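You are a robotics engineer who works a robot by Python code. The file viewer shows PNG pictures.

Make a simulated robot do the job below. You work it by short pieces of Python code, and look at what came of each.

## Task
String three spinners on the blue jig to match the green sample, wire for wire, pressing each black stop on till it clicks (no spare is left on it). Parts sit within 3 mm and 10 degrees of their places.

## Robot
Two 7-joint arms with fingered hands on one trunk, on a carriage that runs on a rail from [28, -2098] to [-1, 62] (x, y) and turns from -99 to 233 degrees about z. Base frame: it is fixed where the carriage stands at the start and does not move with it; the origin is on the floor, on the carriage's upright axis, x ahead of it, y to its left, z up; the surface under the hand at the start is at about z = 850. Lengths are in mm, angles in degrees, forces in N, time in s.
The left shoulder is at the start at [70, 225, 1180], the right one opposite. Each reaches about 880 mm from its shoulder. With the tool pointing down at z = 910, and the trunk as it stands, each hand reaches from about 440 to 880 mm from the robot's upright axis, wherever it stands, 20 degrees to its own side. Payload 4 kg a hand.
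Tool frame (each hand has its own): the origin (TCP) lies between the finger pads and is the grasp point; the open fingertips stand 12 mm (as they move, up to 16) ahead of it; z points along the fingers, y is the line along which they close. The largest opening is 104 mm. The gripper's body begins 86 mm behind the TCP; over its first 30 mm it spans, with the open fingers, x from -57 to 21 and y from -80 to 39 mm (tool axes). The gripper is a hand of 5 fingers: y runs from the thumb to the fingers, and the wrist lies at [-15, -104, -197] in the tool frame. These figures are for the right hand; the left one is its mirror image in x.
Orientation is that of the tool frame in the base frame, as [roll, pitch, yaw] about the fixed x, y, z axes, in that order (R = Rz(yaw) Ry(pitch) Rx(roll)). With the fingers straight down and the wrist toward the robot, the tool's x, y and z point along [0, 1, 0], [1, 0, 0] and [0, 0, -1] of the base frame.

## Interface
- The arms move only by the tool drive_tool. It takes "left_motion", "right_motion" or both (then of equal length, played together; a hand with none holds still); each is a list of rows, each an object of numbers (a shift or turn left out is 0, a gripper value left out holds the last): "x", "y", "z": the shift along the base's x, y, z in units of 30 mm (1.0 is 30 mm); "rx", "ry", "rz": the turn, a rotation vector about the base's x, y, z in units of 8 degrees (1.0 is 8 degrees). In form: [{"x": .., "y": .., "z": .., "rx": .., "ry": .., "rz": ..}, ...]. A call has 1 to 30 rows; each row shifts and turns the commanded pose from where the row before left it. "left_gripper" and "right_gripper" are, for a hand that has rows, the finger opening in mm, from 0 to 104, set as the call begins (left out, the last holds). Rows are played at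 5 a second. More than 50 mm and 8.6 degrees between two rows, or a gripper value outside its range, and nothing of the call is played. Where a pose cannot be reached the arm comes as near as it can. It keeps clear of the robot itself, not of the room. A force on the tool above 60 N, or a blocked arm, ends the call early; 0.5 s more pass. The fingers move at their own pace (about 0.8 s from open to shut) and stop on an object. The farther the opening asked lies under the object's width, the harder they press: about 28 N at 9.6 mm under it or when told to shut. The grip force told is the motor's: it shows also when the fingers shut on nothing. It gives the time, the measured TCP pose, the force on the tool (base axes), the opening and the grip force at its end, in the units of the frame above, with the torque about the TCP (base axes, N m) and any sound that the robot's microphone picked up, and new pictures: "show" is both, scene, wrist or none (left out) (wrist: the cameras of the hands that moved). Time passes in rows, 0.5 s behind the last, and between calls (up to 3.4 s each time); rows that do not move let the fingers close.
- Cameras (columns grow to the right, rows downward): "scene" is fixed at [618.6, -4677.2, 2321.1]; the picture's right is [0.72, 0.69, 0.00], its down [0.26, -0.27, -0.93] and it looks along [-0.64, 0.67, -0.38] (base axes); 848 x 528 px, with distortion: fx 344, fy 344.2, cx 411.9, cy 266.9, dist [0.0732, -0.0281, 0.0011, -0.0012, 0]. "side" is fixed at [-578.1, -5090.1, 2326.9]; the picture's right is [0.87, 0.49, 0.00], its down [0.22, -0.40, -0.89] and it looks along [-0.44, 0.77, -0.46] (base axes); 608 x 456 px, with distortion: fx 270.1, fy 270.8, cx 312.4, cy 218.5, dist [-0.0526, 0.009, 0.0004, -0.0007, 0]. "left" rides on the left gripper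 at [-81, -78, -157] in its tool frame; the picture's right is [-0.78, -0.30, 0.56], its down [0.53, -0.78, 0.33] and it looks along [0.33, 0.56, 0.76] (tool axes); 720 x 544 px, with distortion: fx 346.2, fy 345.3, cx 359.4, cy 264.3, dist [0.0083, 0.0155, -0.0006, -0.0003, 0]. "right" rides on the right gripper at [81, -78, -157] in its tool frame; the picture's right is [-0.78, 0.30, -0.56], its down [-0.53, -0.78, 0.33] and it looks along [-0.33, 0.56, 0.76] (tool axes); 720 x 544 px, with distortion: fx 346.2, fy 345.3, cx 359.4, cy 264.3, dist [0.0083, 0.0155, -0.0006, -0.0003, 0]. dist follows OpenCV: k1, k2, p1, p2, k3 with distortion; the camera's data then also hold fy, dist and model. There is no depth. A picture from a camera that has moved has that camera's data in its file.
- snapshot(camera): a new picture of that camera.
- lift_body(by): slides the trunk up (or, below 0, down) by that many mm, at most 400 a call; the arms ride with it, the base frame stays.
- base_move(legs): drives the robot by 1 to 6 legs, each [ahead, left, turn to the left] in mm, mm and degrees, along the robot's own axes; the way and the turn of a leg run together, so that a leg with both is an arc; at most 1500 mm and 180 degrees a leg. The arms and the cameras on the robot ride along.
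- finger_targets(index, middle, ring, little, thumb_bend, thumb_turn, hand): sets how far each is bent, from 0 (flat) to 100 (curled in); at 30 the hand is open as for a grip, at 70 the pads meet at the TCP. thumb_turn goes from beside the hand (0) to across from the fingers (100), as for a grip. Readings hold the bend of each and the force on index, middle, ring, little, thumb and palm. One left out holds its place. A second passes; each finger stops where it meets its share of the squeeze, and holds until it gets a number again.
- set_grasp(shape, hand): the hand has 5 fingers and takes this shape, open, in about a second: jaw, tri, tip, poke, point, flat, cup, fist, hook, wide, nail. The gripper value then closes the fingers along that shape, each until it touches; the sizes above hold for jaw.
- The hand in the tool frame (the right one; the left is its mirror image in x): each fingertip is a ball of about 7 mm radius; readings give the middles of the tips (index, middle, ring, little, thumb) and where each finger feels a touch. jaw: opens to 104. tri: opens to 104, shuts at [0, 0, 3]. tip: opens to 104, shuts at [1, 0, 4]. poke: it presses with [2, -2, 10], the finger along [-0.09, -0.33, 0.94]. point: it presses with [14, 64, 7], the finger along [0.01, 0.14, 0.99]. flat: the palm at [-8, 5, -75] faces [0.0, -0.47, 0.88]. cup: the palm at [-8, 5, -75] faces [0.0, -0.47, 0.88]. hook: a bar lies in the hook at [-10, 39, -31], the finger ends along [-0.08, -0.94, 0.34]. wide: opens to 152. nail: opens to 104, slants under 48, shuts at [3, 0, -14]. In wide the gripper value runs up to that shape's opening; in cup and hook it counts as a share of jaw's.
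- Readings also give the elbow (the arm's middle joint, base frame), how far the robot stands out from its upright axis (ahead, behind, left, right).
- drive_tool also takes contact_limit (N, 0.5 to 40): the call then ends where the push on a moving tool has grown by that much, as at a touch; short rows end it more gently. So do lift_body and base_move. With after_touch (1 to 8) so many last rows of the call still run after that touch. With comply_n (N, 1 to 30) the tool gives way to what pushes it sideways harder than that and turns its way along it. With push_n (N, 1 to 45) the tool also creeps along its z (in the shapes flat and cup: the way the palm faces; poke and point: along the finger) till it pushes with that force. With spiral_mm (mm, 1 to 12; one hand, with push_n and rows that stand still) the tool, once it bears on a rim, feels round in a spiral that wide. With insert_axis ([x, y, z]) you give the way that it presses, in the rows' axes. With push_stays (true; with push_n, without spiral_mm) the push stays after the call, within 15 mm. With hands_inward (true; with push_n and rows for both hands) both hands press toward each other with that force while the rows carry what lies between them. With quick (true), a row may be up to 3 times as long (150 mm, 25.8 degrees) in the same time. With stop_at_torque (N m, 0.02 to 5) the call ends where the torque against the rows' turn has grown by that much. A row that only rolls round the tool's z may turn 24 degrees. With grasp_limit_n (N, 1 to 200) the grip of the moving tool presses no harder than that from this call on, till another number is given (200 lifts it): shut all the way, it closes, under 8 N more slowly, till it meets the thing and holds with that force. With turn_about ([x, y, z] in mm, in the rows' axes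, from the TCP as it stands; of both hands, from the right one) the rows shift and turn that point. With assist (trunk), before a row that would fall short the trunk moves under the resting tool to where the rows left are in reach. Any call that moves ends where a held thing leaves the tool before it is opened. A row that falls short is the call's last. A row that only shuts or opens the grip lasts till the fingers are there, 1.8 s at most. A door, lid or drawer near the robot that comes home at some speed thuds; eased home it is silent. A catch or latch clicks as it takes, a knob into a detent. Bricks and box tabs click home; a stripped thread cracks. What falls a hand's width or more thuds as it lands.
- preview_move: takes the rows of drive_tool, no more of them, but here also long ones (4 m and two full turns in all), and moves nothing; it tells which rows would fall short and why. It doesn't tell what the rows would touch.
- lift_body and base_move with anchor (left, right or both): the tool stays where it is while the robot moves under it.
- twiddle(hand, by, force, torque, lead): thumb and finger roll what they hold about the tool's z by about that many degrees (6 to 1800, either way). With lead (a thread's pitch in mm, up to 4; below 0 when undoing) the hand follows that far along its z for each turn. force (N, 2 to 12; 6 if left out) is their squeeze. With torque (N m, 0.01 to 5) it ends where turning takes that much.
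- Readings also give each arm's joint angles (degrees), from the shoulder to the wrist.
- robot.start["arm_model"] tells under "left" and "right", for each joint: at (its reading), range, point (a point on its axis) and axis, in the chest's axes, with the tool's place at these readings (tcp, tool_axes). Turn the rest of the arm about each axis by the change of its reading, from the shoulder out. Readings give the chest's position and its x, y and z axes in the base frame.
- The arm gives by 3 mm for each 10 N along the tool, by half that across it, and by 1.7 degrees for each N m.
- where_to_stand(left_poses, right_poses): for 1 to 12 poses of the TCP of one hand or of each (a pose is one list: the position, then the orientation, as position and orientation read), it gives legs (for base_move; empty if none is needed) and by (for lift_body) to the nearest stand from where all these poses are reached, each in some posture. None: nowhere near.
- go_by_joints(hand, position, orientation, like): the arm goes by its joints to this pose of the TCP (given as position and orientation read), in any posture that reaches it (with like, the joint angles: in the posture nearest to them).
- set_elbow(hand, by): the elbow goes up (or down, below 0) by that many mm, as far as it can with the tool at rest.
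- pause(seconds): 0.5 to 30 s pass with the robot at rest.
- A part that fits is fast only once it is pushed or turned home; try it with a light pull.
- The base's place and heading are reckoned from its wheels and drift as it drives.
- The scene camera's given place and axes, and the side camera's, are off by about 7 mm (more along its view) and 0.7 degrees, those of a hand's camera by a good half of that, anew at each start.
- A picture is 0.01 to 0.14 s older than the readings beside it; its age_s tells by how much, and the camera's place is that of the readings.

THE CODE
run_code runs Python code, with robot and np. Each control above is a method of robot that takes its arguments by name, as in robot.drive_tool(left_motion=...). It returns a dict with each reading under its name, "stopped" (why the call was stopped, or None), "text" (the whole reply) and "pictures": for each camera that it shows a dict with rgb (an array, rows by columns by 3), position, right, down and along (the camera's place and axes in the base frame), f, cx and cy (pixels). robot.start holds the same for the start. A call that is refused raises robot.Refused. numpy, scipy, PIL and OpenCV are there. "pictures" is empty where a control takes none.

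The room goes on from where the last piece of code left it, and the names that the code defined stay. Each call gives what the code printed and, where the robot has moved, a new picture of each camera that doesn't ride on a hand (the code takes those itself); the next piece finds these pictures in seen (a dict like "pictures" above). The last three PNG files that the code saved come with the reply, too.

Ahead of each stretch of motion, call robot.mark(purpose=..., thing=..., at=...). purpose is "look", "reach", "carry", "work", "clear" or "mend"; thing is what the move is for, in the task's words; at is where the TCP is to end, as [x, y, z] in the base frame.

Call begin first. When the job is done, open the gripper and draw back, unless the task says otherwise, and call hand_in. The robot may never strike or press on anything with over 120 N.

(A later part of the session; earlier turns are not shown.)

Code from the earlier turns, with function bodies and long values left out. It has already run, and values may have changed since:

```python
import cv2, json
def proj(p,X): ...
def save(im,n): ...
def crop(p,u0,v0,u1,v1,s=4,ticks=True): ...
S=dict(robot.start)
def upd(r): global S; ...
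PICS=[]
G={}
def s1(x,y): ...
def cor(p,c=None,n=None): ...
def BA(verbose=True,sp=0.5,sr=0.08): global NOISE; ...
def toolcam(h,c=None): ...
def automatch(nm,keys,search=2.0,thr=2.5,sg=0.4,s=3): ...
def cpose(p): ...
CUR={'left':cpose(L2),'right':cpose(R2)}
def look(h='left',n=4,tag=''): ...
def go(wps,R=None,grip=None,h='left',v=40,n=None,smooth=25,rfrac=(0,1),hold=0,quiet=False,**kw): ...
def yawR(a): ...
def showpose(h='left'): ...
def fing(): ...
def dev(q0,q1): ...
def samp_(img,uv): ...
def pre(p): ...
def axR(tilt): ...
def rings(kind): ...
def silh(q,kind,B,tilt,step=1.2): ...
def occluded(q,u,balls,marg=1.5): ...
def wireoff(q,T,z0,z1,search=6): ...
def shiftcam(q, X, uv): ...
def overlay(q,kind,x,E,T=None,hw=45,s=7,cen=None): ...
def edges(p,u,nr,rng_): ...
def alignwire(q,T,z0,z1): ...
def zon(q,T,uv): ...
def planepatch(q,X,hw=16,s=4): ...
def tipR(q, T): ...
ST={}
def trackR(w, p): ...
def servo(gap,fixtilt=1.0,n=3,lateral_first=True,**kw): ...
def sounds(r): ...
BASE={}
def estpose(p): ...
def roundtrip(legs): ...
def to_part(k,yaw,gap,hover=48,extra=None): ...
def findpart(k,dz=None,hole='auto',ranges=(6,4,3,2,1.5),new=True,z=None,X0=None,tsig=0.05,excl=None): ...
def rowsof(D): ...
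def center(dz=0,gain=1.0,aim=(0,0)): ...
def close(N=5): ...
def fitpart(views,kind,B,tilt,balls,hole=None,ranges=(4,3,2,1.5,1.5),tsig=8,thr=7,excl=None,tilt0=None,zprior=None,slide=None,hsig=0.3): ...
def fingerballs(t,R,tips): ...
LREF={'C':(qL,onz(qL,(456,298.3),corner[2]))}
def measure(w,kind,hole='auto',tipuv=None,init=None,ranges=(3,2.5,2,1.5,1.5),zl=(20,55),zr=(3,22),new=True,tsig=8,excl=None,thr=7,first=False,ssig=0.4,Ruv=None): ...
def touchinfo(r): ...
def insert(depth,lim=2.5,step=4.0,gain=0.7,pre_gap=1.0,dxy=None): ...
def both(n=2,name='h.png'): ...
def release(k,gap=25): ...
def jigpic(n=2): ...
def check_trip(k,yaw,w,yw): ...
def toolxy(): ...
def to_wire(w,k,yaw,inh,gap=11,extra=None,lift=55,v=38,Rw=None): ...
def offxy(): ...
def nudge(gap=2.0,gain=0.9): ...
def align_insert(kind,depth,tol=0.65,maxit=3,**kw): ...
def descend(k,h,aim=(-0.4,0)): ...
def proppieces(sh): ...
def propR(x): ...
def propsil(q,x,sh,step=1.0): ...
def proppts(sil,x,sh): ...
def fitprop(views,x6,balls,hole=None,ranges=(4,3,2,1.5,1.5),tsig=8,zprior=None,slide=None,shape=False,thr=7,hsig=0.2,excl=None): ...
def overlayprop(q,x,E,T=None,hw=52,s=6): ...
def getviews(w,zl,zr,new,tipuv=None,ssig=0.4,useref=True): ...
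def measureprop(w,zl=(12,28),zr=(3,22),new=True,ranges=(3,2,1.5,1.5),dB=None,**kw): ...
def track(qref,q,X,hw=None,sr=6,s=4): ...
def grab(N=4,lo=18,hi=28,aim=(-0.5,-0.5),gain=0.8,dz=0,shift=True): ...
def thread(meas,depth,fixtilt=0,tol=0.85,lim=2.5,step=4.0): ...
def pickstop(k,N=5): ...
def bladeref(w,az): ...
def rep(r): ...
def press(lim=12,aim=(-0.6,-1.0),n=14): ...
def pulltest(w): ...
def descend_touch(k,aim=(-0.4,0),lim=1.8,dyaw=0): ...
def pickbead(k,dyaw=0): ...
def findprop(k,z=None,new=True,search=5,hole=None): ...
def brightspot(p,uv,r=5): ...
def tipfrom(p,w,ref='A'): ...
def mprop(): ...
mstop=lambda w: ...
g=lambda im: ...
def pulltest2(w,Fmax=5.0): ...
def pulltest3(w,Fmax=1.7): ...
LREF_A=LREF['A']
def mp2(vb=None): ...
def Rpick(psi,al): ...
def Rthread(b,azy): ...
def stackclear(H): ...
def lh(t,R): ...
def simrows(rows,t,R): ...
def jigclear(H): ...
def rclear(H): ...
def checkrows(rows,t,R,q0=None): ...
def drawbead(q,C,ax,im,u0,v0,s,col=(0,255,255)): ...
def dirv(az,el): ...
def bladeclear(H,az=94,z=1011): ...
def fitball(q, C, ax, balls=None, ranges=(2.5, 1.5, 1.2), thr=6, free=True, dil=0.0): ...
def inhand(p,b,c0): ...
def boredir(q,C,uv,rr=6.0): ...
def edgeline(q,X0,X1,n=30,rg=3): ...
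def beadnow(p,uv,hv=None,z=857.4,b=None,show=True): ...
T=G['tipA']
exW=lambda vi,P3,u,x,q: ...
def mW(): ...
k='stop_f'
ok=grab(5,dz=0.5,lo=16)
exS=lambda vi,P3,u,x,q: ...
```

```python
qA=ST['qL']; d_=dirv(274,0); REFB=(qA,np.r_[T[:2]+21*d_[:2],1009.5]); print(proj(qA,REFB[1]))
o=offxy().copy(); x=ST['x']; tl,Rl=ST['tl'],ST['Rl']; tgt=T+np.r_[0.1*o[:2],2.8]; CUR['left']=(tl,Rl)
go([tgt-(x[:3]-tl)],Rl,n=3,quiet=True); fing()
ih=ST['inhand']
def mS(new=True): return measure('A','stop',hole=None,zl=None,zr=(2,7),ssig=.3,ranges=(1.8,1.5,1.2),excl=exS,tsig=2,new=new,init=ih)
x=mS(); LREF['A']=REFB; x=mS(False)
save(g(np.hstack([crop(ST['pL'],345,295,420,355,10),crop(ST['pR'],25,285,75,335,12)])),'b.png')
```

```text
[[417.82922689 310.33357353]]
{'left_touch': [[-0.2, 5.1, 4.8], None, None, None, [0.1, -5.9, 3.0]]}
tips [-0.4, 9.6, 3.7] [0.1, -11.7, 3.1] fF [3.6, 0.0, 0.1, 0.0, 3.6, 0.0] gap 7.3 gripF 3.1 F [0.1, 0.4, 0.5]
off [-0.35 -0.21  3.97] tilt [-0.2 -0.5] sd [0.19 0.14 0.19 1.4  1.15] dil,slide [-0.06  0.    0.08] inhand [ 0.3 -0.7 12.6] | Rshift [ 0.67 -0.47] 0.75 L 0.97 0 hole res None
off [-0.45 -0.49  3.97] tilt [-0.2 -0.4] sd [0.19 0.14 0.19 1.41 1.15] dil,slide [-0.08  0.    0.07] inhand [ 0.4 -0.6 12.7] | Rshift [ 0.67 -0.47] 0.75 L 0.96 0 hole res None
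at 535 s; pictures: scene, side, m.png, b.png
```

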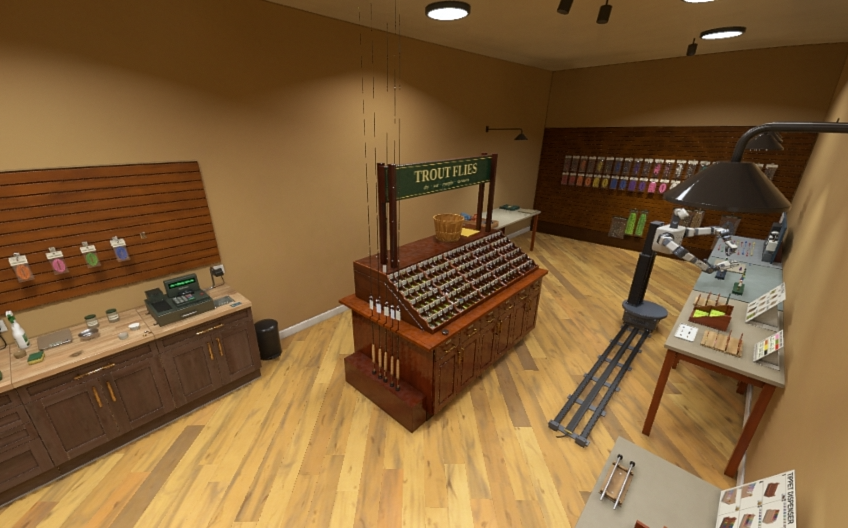

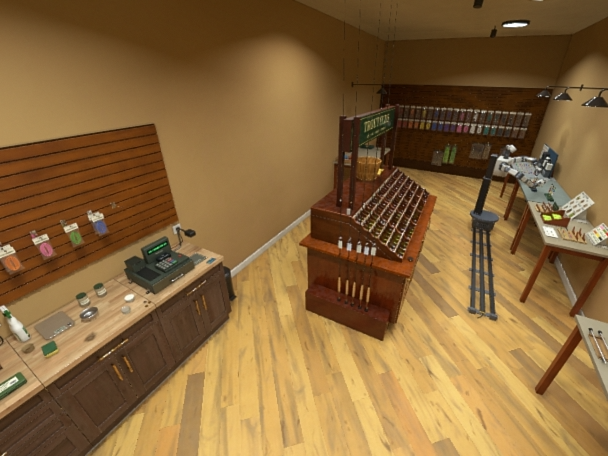

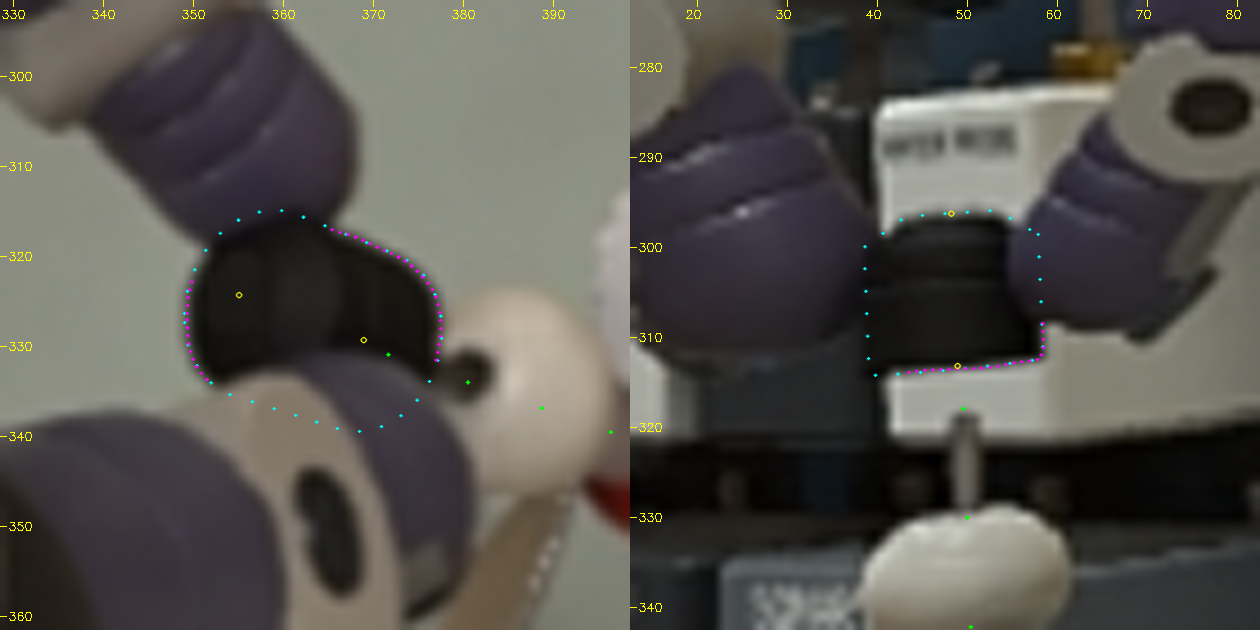

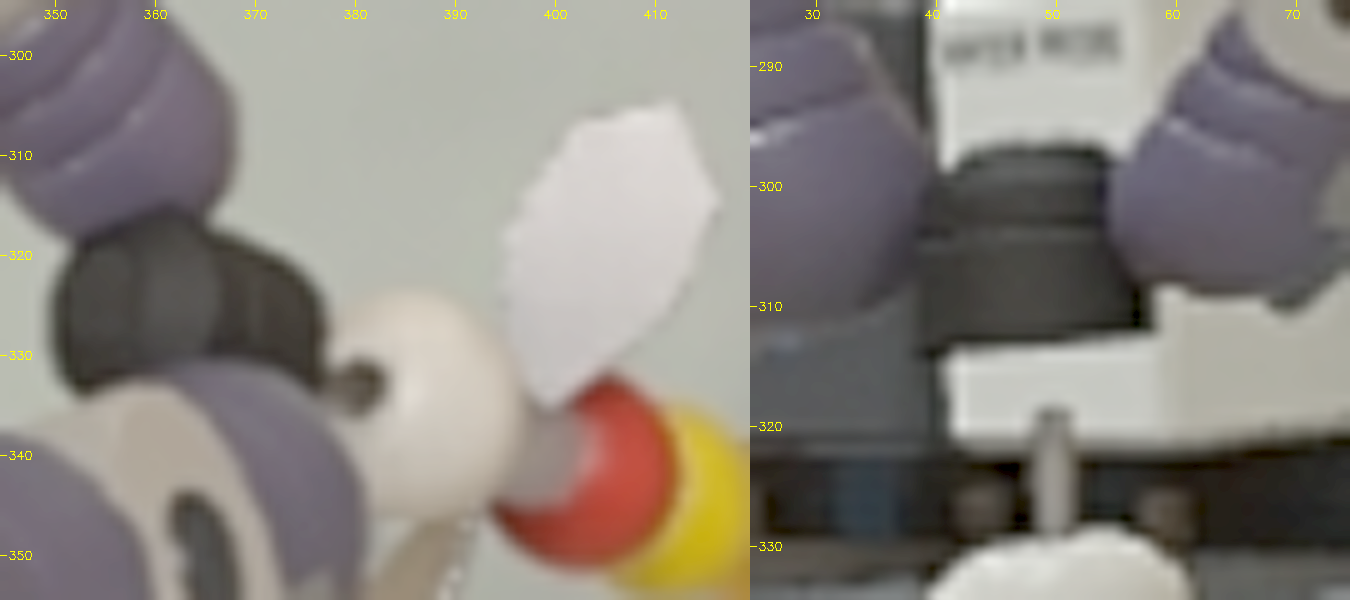

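```python
r=insert(6.6,dxy=[0.35,0.3],lim=2.5,step=1.3); print(r.get('heard'))
ih=ST['inhand']
exS2=lambda vi,P3,u,x,q:(u[:,0]<43)|((u[:,1]>320.5)&(u[:,1]<322.5)) if vi==1 else np.zeros(len(P3),bool)
x=measure('A','stop',hole=None,zl=None,zr=None,ssig=.3,ranges=(1.8,1.5,1.2),excl=exS2,tsig=3,init=ih)
```

```text
left t 536.7 stop None pos [538.9, 87.6, 1043.0] ori [180.0, 0.0, 60.2] F [-0.1, 0.8, 1.1] gap 5.4 gripF 2.8
([], None)
tips [-1.0, 11.6, 3.7] [0.1, -11.7, 3.1] fF [3.4, 0.1, 0.0, 0.1, 3.4, 0.0] gap 5.4 gripF 2.8 F [-0.1, 0.8, 1.1]
None
off [-0.67 -0.62 -6.15] tilt [ 0.6 -1.5] sd [0.34 0.17 0.11 1.86 1.02] dil,slide [ 0.03  0.05 -0.73] inhand [ 0.7  0.  13.2] | Rshift [ 1.01 -0.28] 0 L 0.97 0 hole res None
at 537 s; pictures: scene, side, h.png, m.png
```

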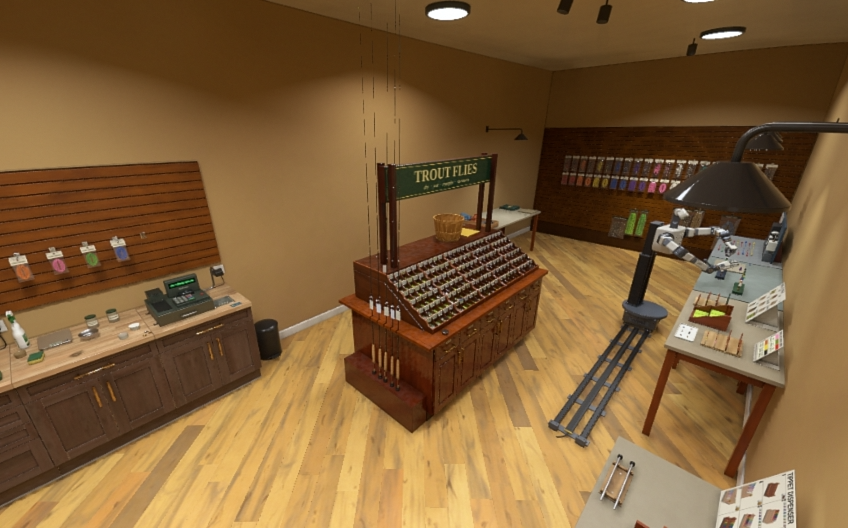

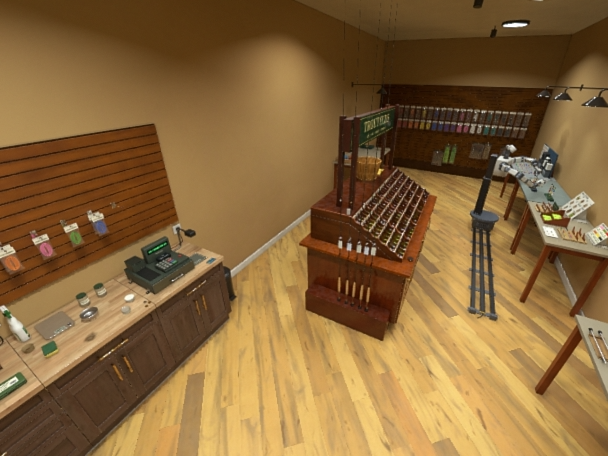

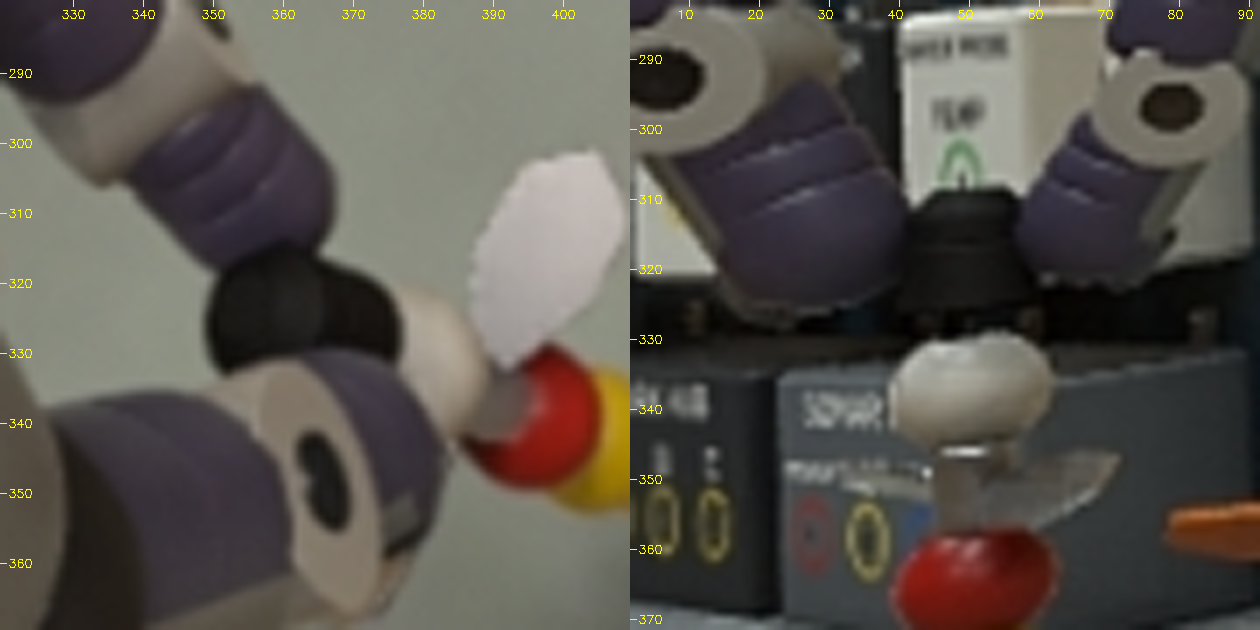

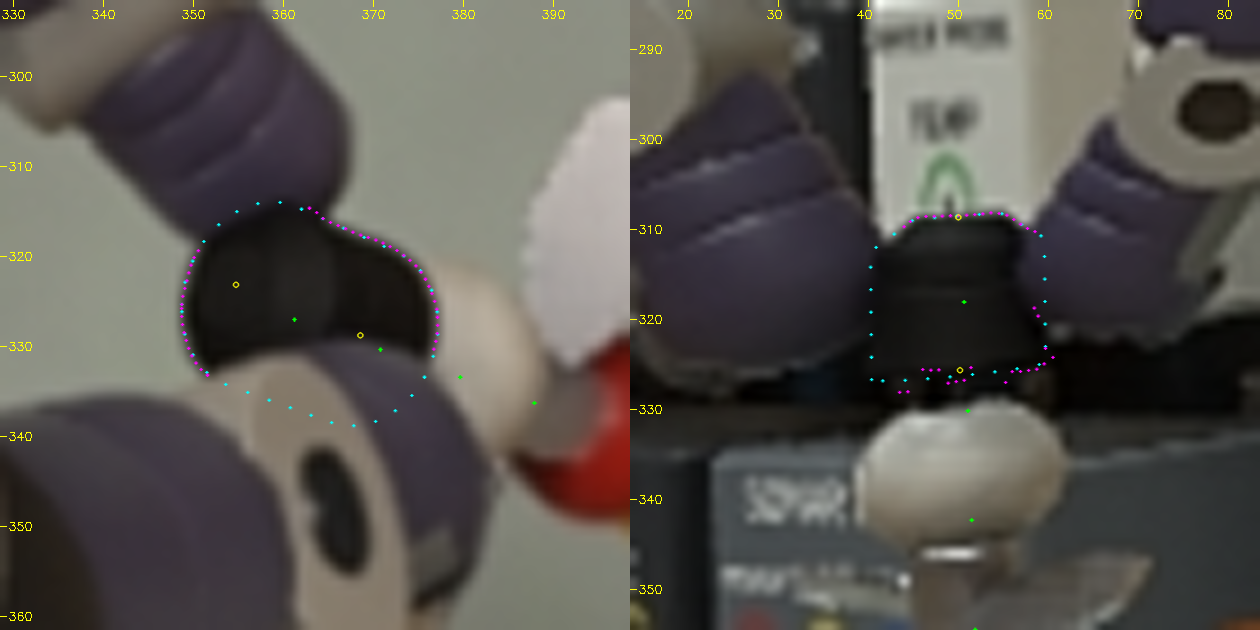

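```python
robot.mark(purpose='work',thing='black stop',at=[float(v) for v in (T+[1,0,16]).round()])
r=upd(robot.drive_tool(left_motion=rowsof([[0,0,0],[0,0,1],[0,0,5],[0,0,7],[0,0,5],[0,0,2]]),left_gripper=20,grasp_limit_n=13)); rep(r)
def stopA(depth=6.3):
    ST['pL']=look(tag='mA'); ST['pR']=look('right',tag='mA'); p=ST['pL']; pre(p)
    q=cor(p); t_,R_=estpose(p); q['position']=t_+R_.apply(toolcam('left')['position']); qL,sc=track(LREF['A'][0],q,LREF['A'][1])
    tl=qL['position']-R_.apply(toolcam('left')['position']); B0=R_.inv().apply(T+[0,0,-depth]-tl)
    return measure('A','stop',hole=None,zl=None,zr=None,ssig=.2,init=(B0,R_.inv().apply([0,0,1.])),ranges=(1.5,1.2),new=False,excl=lambda vi,P3,u,x,q:((u[:,0]<42.5)|(u[:,1]>319.5)) if vi==1 else np.zeros(len(P3),bool),tsig=3)
x=stopA()
for i,p in enumerate(PICS):
    s=p['S']
    if p['cam']=='left' and s['left_finger_gap']<1 and 1045<s['left_position'][2]<1075 and s['left_finger_force']>6: print(i,s['clock'],s['left_position'],s['left_fingertips'][0],s['left_fingertips'][4],s.get('heard'),s.get('left_touch'),s['left_contact_force'],s['left_finger_force'])
```

```text
heard None | stop None | mean F None F [0.4, -0.3, -0.1] z 1061.6 t 539.1 []
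tips [-0.5, 17.6, 4.9] [-0.1, -18.7, 3.3] fF [0.0, 0.0, 0.0, 0.0, 0.1, 0.1] gap 17.2 gripF 0.0 F [0.4, -0.3, -0.1]
off [ 0.12 -0.32 -6.1 ] tilt [-4.1 -1.4] sd [0.27 0.13 0.17 1.68 0.84] dil,slide [ 0.11 -0.09 -0.31] inhand [ 0.8  0.1 31. ] | Rshift [ 0.46 -0.62] 0 L 0.97 0 hole res None
121 160.7 [543.6, -91.3, 1052.6] [-2.3, 2.9, 4.1] [0.1, -5.5, 2.6] snap [[-0.7, 6.2, 3.3], None, None, None, [-1.0, -4.8, 2.2]] [-0.6, -1.2, 3.9] 13.6
222 290.2 [542.4, -0.4, 1051.8] [-1.5, 1.9, 2.7] [2.7, -8.6, 4.1] snap [[-1.0, 6.3, 2.6], None, None, None, [-0.7, -4.9, 3.2]] [0.0, -0.6, 2.9] 10.8
234 306.6 [541.4, -2.7, 1052.3] [-2.4, 2.5, 4.1] [2.4, -5.0, 2.2] snap [[-0.8, 3.9, 2.3], None, None, None, [-0.3, -5.8, 2.3]] [-0.5, 0.0, 4.5] 9.8
250 322.3 [541.7, -1.1, 1053.8] [-2.6, 3.6, 4.1] [2.1, -3.8, 1.5] pop [[-1.2, 5.4, 4.5], None, None, None, [-1.0, -5.1, 3.3]] [0.7, 0.2, 2.2] 15.6
254 326.3 [540.7, -0.4, 1054.1] [-1.8, 4.1, 3.1] [2.4, -5.1, 4.0] pop [None, None, None, None, [0.9, -2.9, 6.7]] [-0.3, 0.2, -0.5] 8.5
294 353.9 [540.9, -0.6, 1059.4] [-1.8, 3.3, 4.5] [0.3, -5.8, 3.4] pop [[-0.9, 5.2, 3.3], None, None, None, [0.6, -5.8, 2.2]] [0.1, -0.6, 0.3] 13.0
at 539 s; pictures: scene, side, m.png
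```

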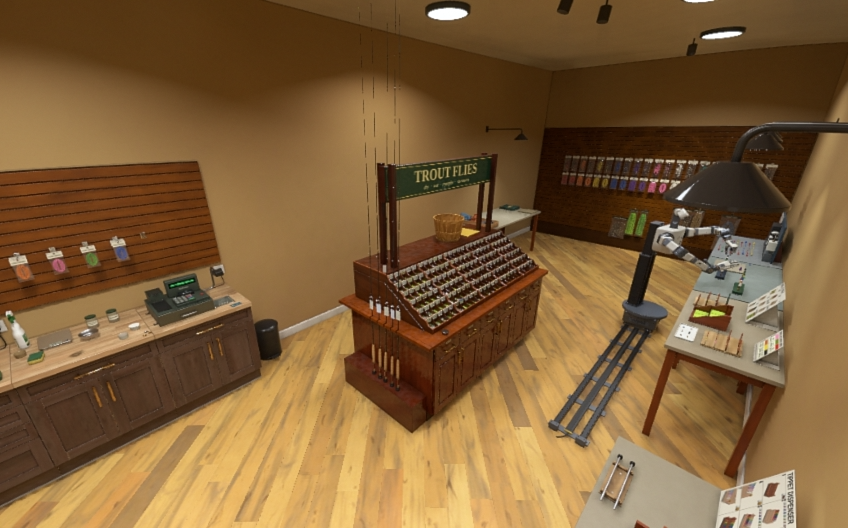

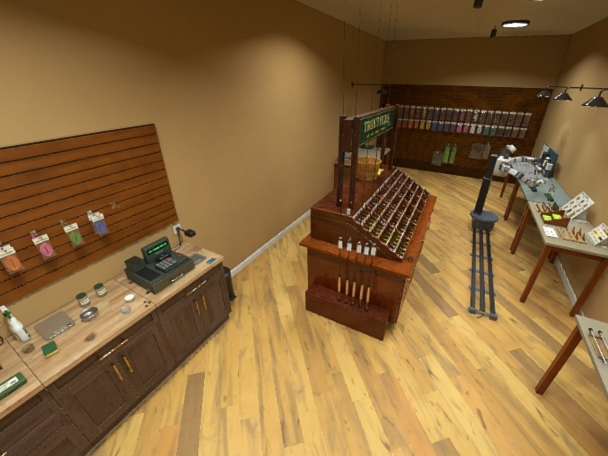

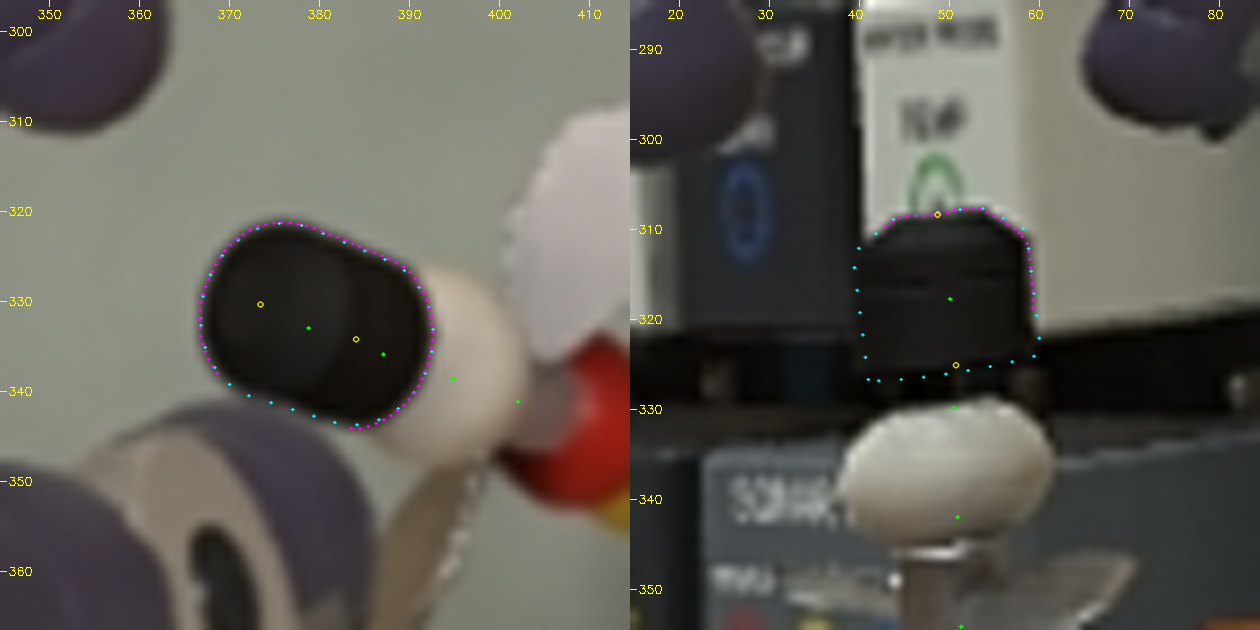

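```python
Rl=ST['Rl']; d=Rl.apply([0.9,0.35,0])
r=upd(robot.drive_tool(left_motion=rowsof([[d[0],d[1],0],[0,0,0],[0,0,0]]),left_gripper=0)); rep(r)
pl=look('left',4); pr=look('right',4)
def side(p,w):
    uv=proj(cor(p),G['tip'+w])[0].astype(int); u0=max(0,uv[0]-35); return g(crop(p,u0,uv[1]-45,u0+70,uv[1]+15,7))
refs=[(i,p) for i,p in enumerate(PICS) if p['cam']=='right' and p['S']['left_finger_gap']<1 and 1045<p['S']['left_position'][2]<1075 and p['S']['clock']<400]
print([(i,p['S']['clock'],p['S']['left_position']) for i,p in refs])
ims=[side(pr,'A')]+[side(p,'C' if p['S']['clock']<200 else 'B') for i,p in refs]
for im,i in zip(ims,['now']+[i for i,p in refs]): cv2.putText(im,str(i),(30,60),0,0.8,(255,255,0),2)
ims=ims[:9]
while len(ims)%3: ims.append(np.zeros_like(ims[0]))
save(np.vstack([np.hstack(ims[j:j+3]) for j in range(0,len(ims),3)]),'a.png'); save(g(crop(pl,335,295,415,365,10)),'b.png')
```

```text
heard None | stop None | mean F [-0.07, -0.18, -0.19] F [0.1, -0.3, 0.0] z 1061.6 t 540.6 []
tips [-1.9, 2.8, 4.1] [0.7, -5.8, 3.0] fF [0.0, 0.1, 0.0, 0.0, 0.0, 0.0] gap 0.0 gripF 13.4 F [0.1, -0.3, 0.0]
[(36, 64.1, [543.3, -91.5, 1060.2]), (38, 64.1, [543.3, -91.5, 1060.2]), (77, 114.6, [544.0, -90.0, 1060.3]), (80, 115.6, [539.7, -88.1, 1050.4]), (82, 116.1, [539.9, -87.8, 1050.5]), (84, 116.6, [541.1, -89.0, 1048.3]), (86, 117.0, [540.5, -88.9, 1050.3]), (122, 160.7, [543.6, -91.3, 1052.6]), (123, 160.7, [543.6, -91.3, 1052.6]), (223, 290.2, [542.4, -0.4, 1051.8]), (235, 306.6, [541.4, -2.7, 1052.3]), (251, 322.3, [541.7, -1.1, 1053.8]), (253, 325.2, [541.9, -0.7, 1049.3]), (255, 326.3, [540.7, -0.4, 1054.1]), (295, 353.9, [540.9, -0.6, 1059.4]), (297, 358.3, [540.4, -0.4, 1050.9])]
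at 541 s; pictures: scene, side, a.png, b.png
```

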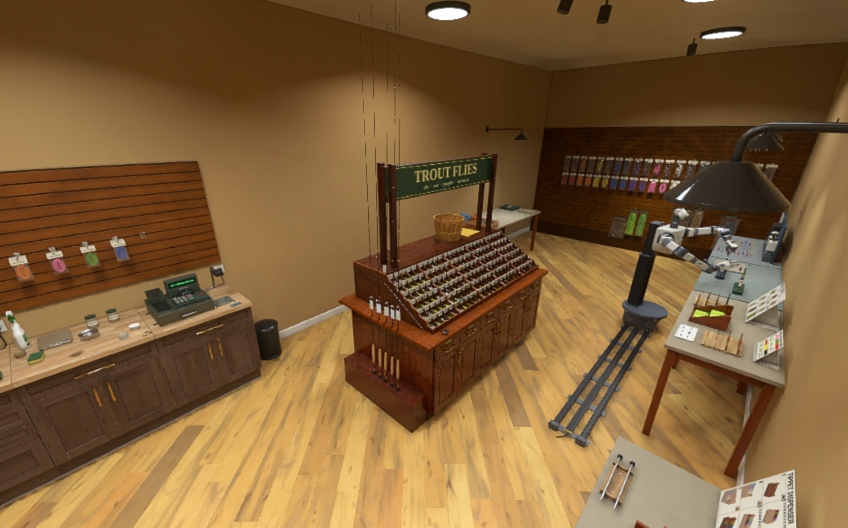

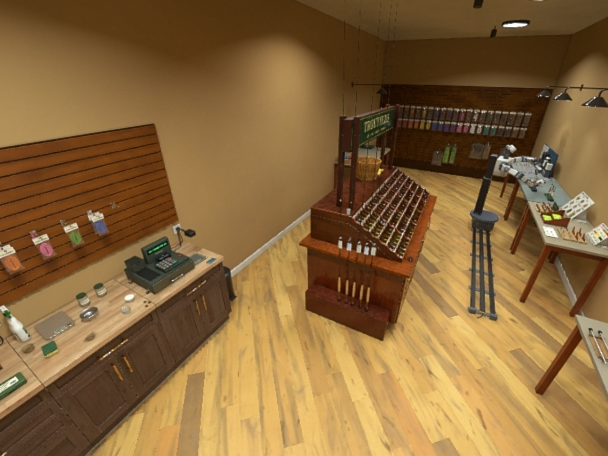

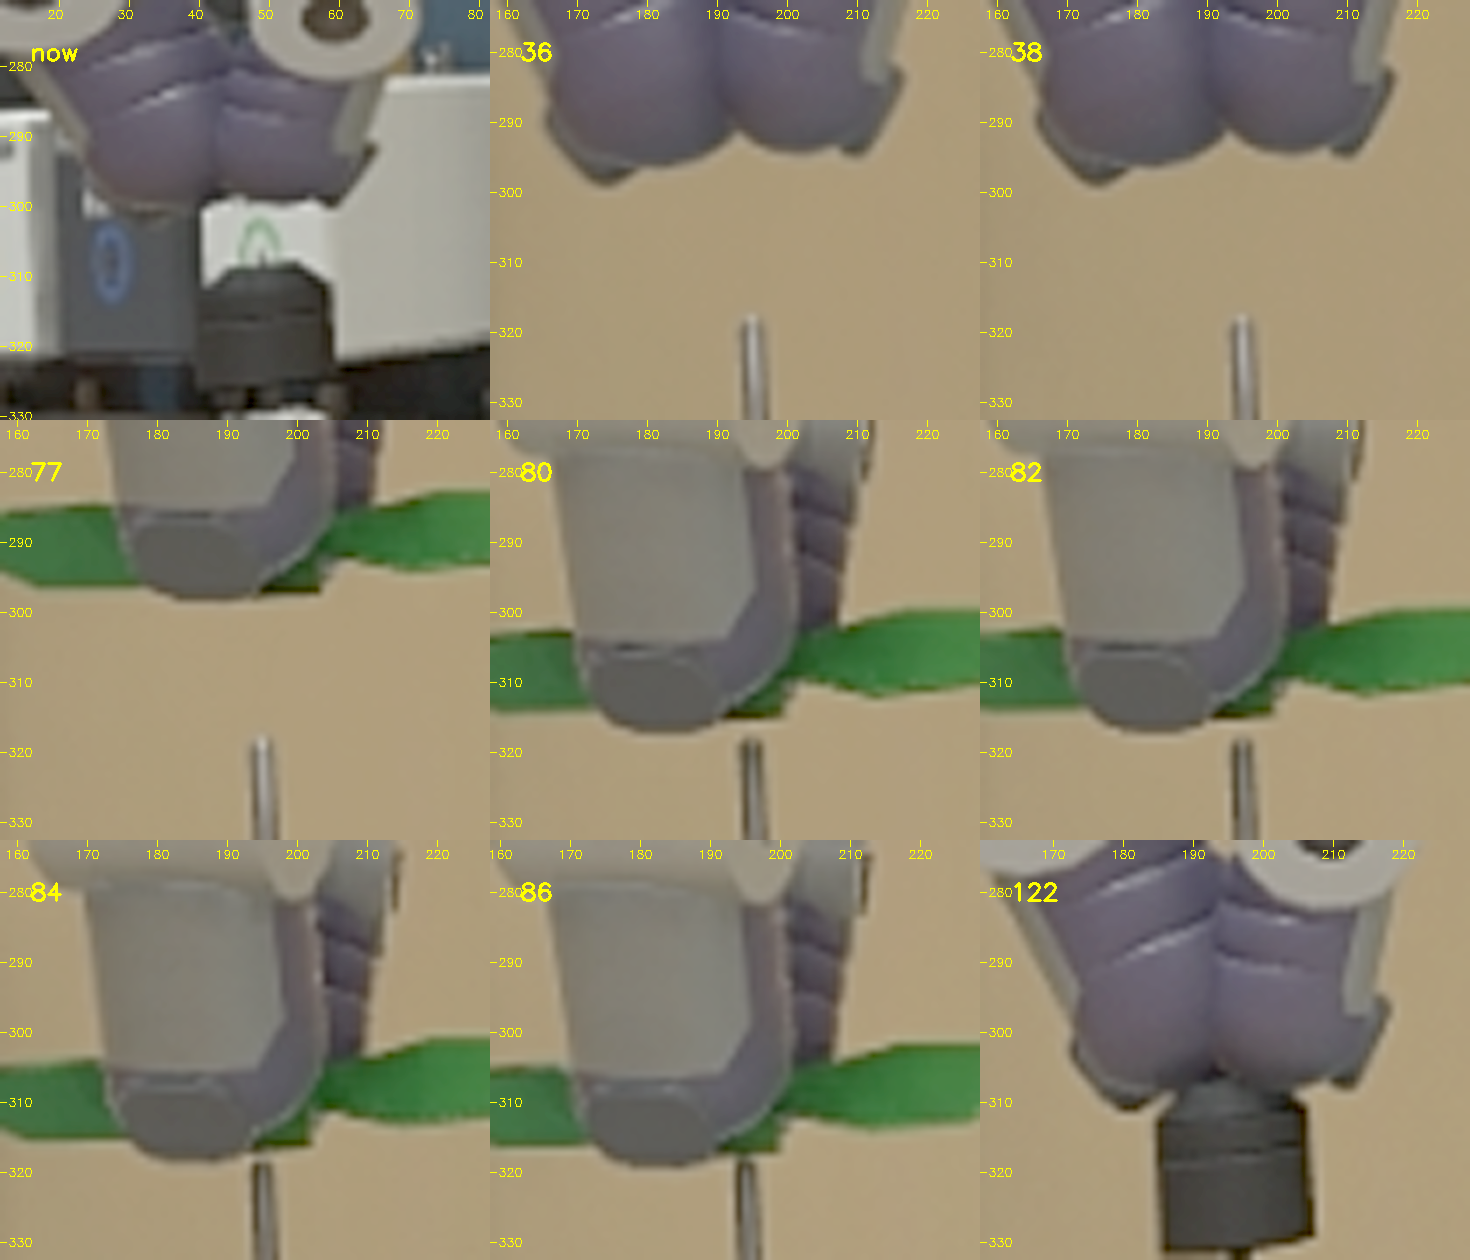

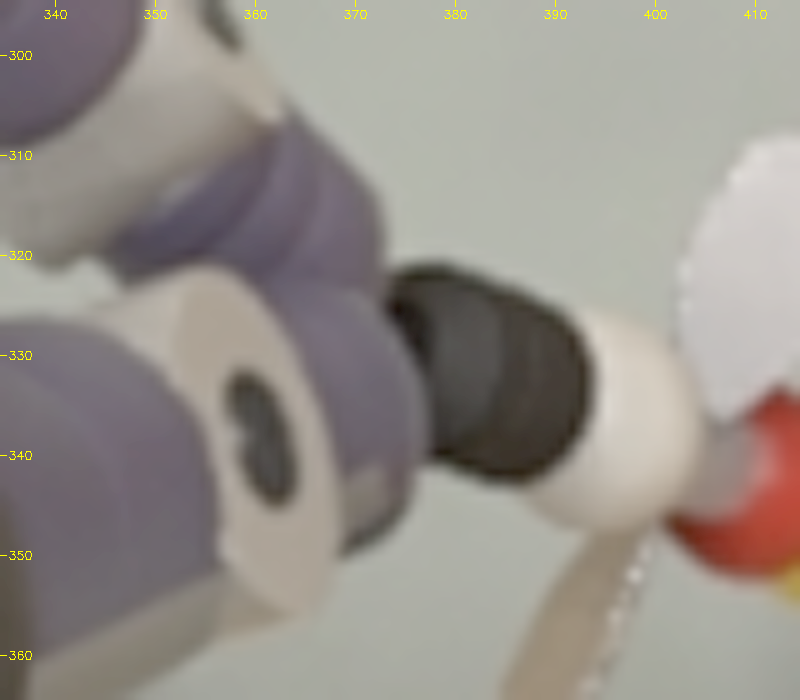

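```python
ids=[223,235,251,295,297]
ims=[side(pr,'A')]+[side(PICS[i],'B') for i in ids]
for im,i in zip(ims,['now']+ids): cv2.putText(im,str(i),(30,60),0,0.8,(255,255,0),2)
save(np.vstack([np.hstack(ims[j:j+3]) for j in range(0,len(ims),3)]),'a.png')
ids=[121,222,234,294,296]
ims=[g(crop(pl,340,295,410,360,7))]+[g(crop(PICS[i],340,295,410,360,7)) for i in ids]
for im,i in zip(ims,['now']+ids): cv2.putText(im,str(i),(30,60),0,0.8,(255,255,0),2)
save(np.vstack([np.hstack(ims[j:j+3]) for j in range(0,len(ims),3)]),'b.png')
for i in (120,119,118,221,220,233,232,292,293): print(i,PICS[i]['cam'],PICS[i]['S']['clock'],PICS[i]['S']['left_position'])
```

```text
120 right 156.4 [540.2, -89.6, 1058.9]
119 left 156.4 [540.2, -89.6, 1058.9]
118 right 154.2 [541.7, -91.8, 1038.6]
221 right 285.2 [540.2, -0.8, 1062.1]
220 left 285.2 [540.2, -0.8, 1062.1]
233 right 301.0 [540.2, 1.0, 1061.2]
232 left 301.0 [540.2, 1.0, 1061.2]
292 left 352.4 [540.7, -0.6, 1059.6]
293 right 352.4 [540.7, -0.6, 1059.6]
at 541 s; pictures: a.png, b.png
```

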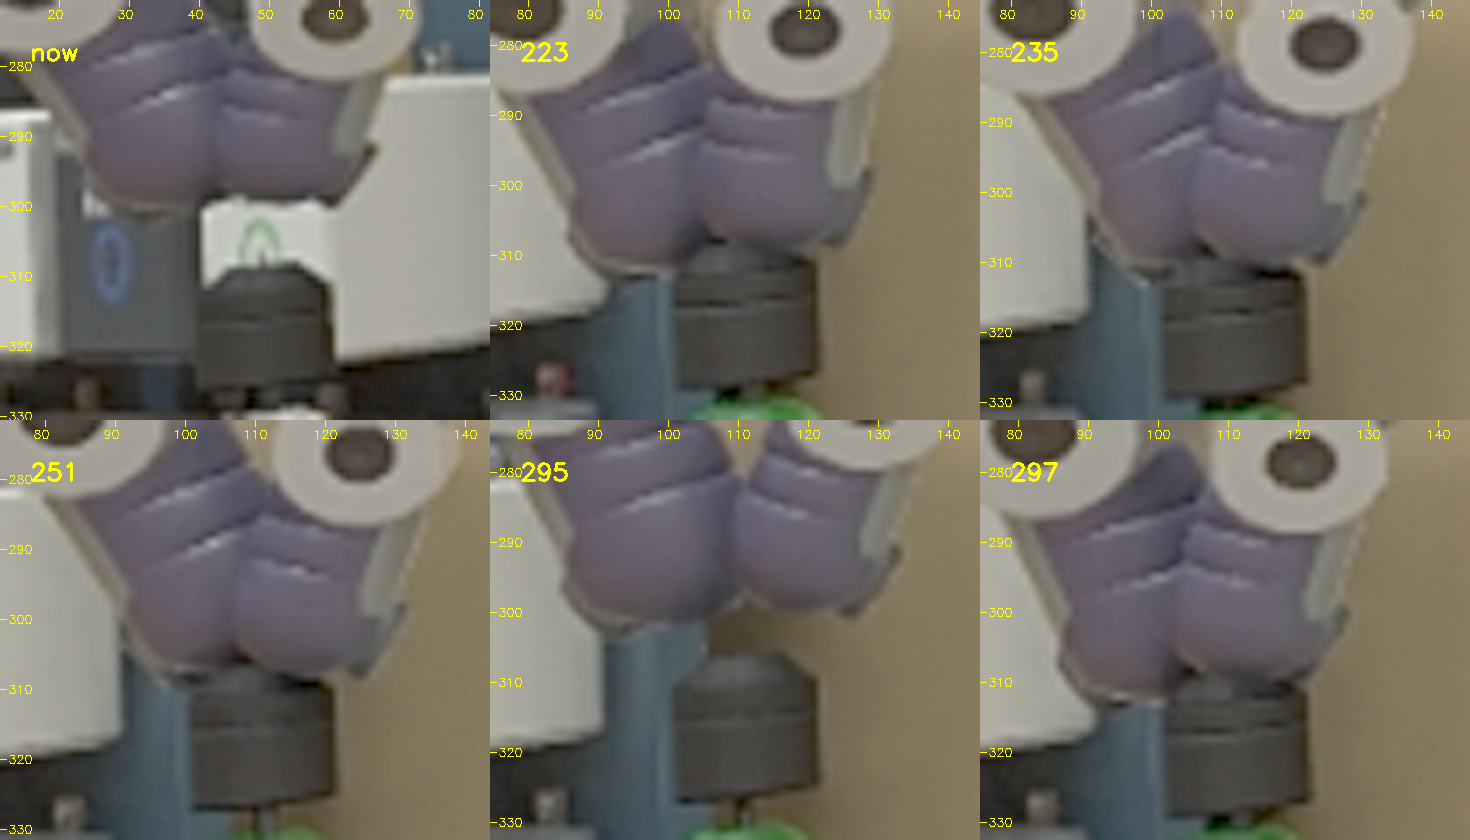

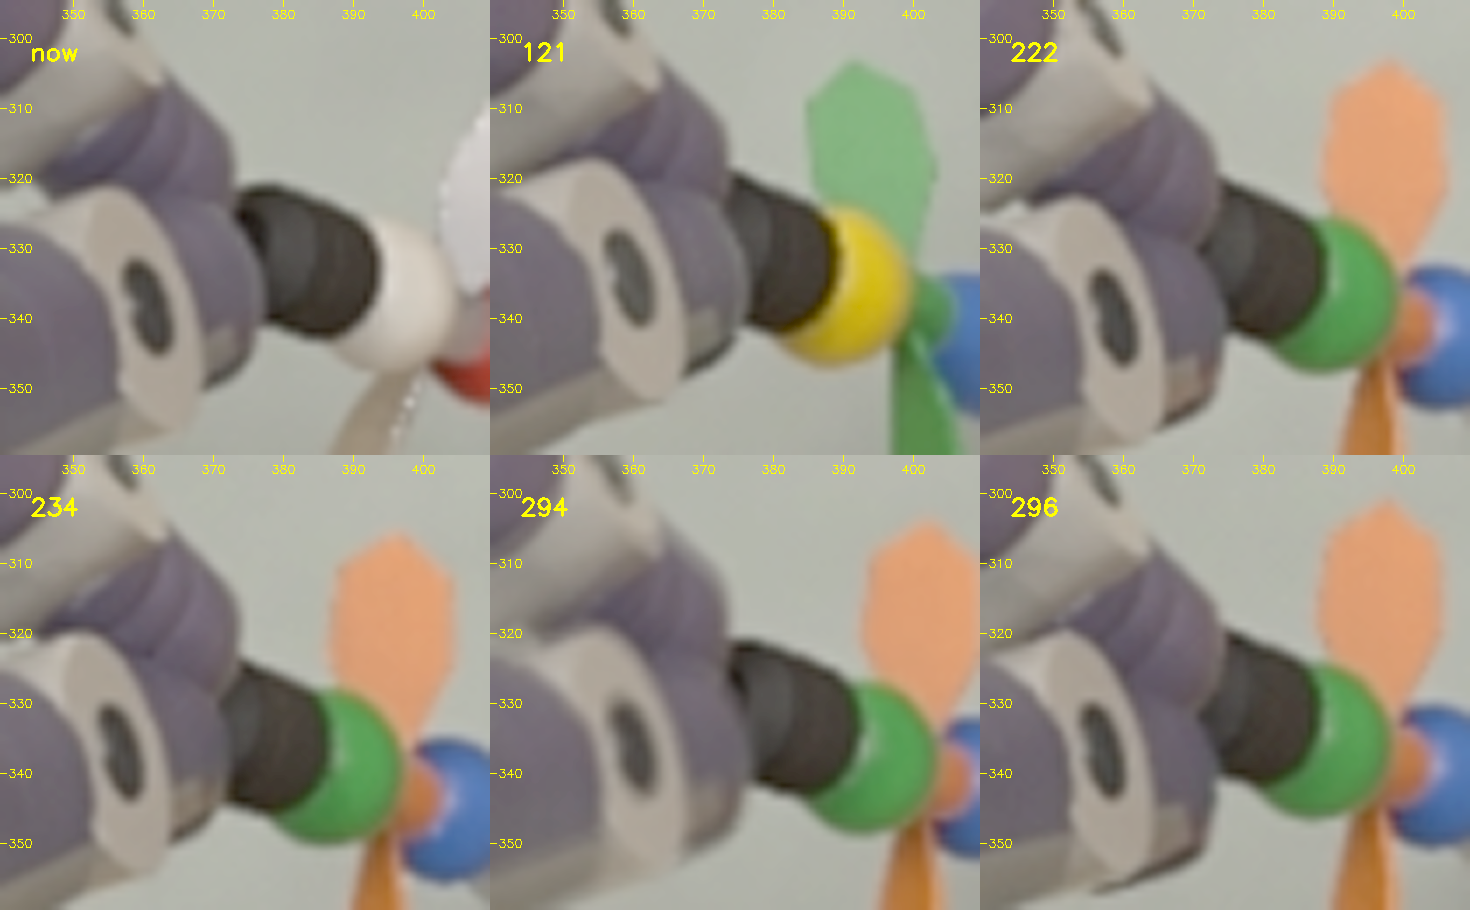

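```python
d=Rl.apply([0.1,1.2,0])
D=[[d[0],d[1],-1.5],[0,0,-2],[0,0,-1.5]]+[[0,0,-0.9]]*13
S.pop('heard',None)
r=upd(robot.drive_tool(left_motion=rowsof(D),contact_limit=12)); rep(r); print(r.get('left_touch'))
pl=look('left',4); pr=look('right',4); CUR['left']=estpose(pl)
save(np.hstack([g(crop(pl,340,295,410,365,9)),g(crop(pr,15,280,85,350,9))]),'b.png')
```

```text
heard snap | stop None | mean F None F [1.2, 0.4, 9.7] z 1051.6 t 544.0 []
tips [-1.9, 2.8, 4.1] [0.4, -5.8, 1.8] fF [0.1, 0.1, 0.1, 0.0, 0.1, 0.0] gap 0.0 gripF 13.0 F [1.2, 0.4, 9.7]
None
at 544 s; pictures: scene, side, b.png
```

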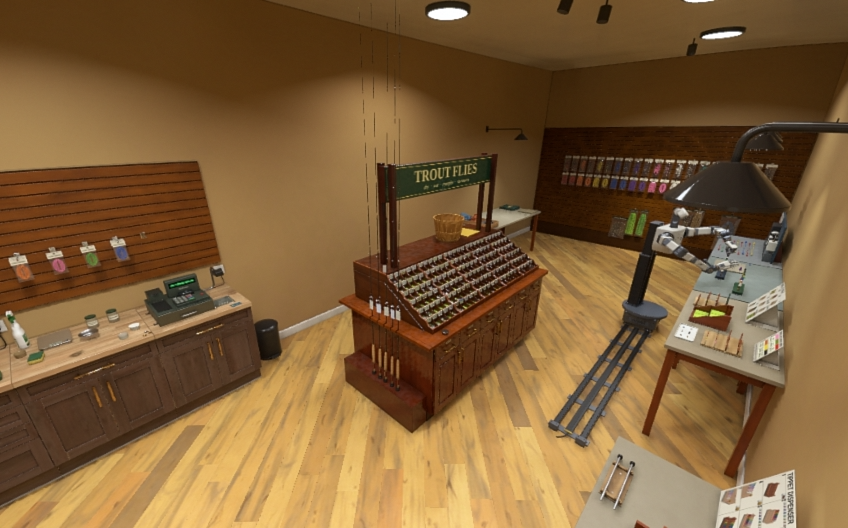

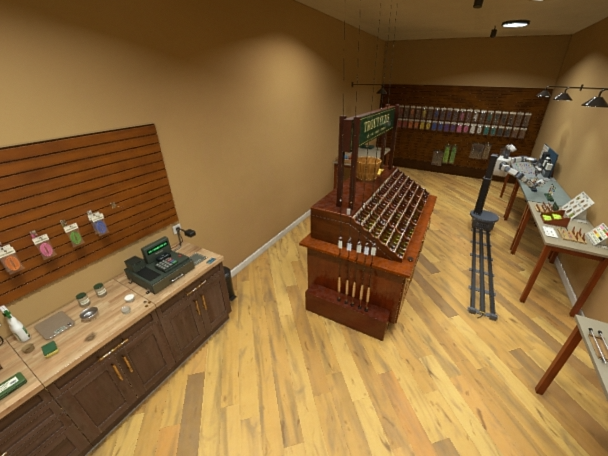

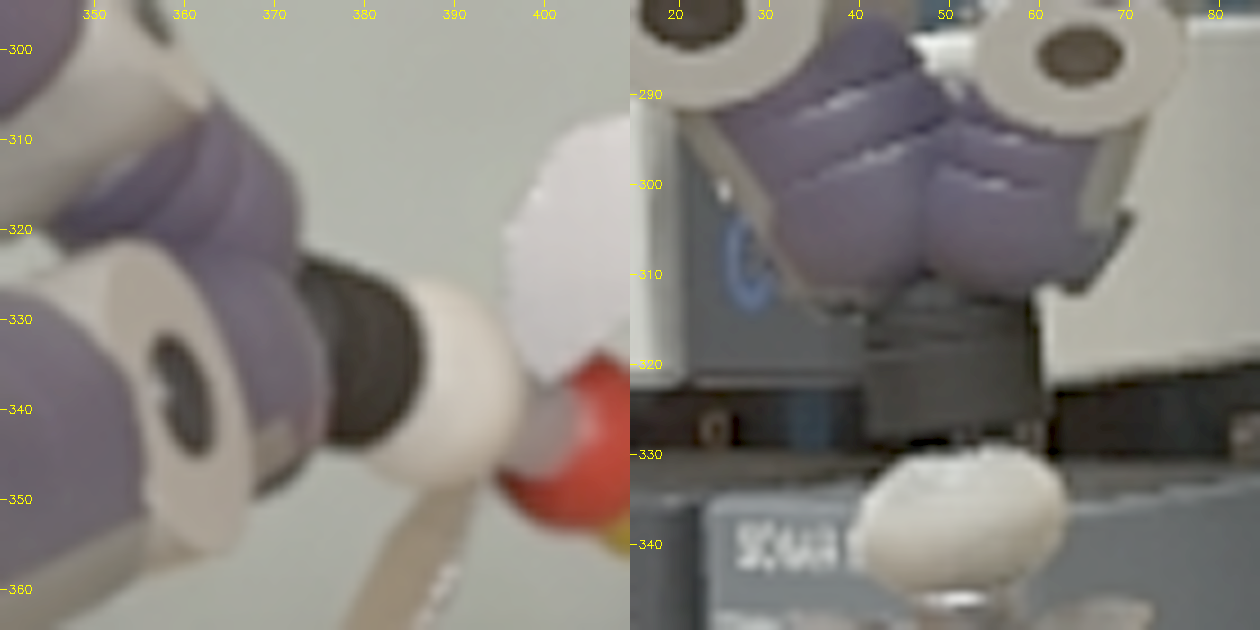

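```python
robot.mark(purpose='work',thing='black stop',at=[float(v) for v in (T+[1,0,5]).round()])
r=upd(robot.drive_tool(left_motion=rowsof([[0,0,3.5],[0,0,3.5],[0,0,1.5]]))); rep(r)
p=look('left',2); z=estpose(p)[0][2]; print(z)
if abs(r['left_contact_force'][2])<2 and not r.get('heard'):
    dz=z-1041.8
    r=upd(robot.drive_tool(left_motion=rowsof([[0,0,0.5],[0,0,0]]+[[0,0,-(dz+0.5)*f] for f in (.22,.32,.29,.17)]),left_gripper=20,contact_limit=4)); rep(r)
    x=stopA(7.7)
```

```text
heard None | stop None | mean F None F [-0.5, 0.0, -0.1] z 1052.1 t 544.9 []
tips [-1.9, 2.8, 4.1] [0.4, -5.8, 1.8] fF [0.0, 0.1, 0.0, 0.0, 0.0, 0.1] gap 0.0 gripF 13.1 F [-0.5, 0.0, -0.1]
1053.1839374396134
heard None | stop None | mean F None F [-0.6, -0.1, -0.1] z 1042.1 t 547.1 []
tips [0.3, 17.5, 3.6] [0.6, -18.2, 4.0] fF [0.0, 0.0, 0.0, 0.1, 0.0, 0.1] gap 21.5 gripF 0.1 F [-0.6, -0.1, -0.1]
off [ 0.32  0.01 -7.29] tilt [-4.3 -1.2] sd [0.25 0.13 0.17 1.51 0.86] dil,slide [ 0.16 -0.07 -0.26] inhand [ 0.3 -1.5 13.5] | Rshift [ 0.53 -0.47] 0 L 0.96 0 hole res None
at 547 s; pictures: scene, side, m.png
```

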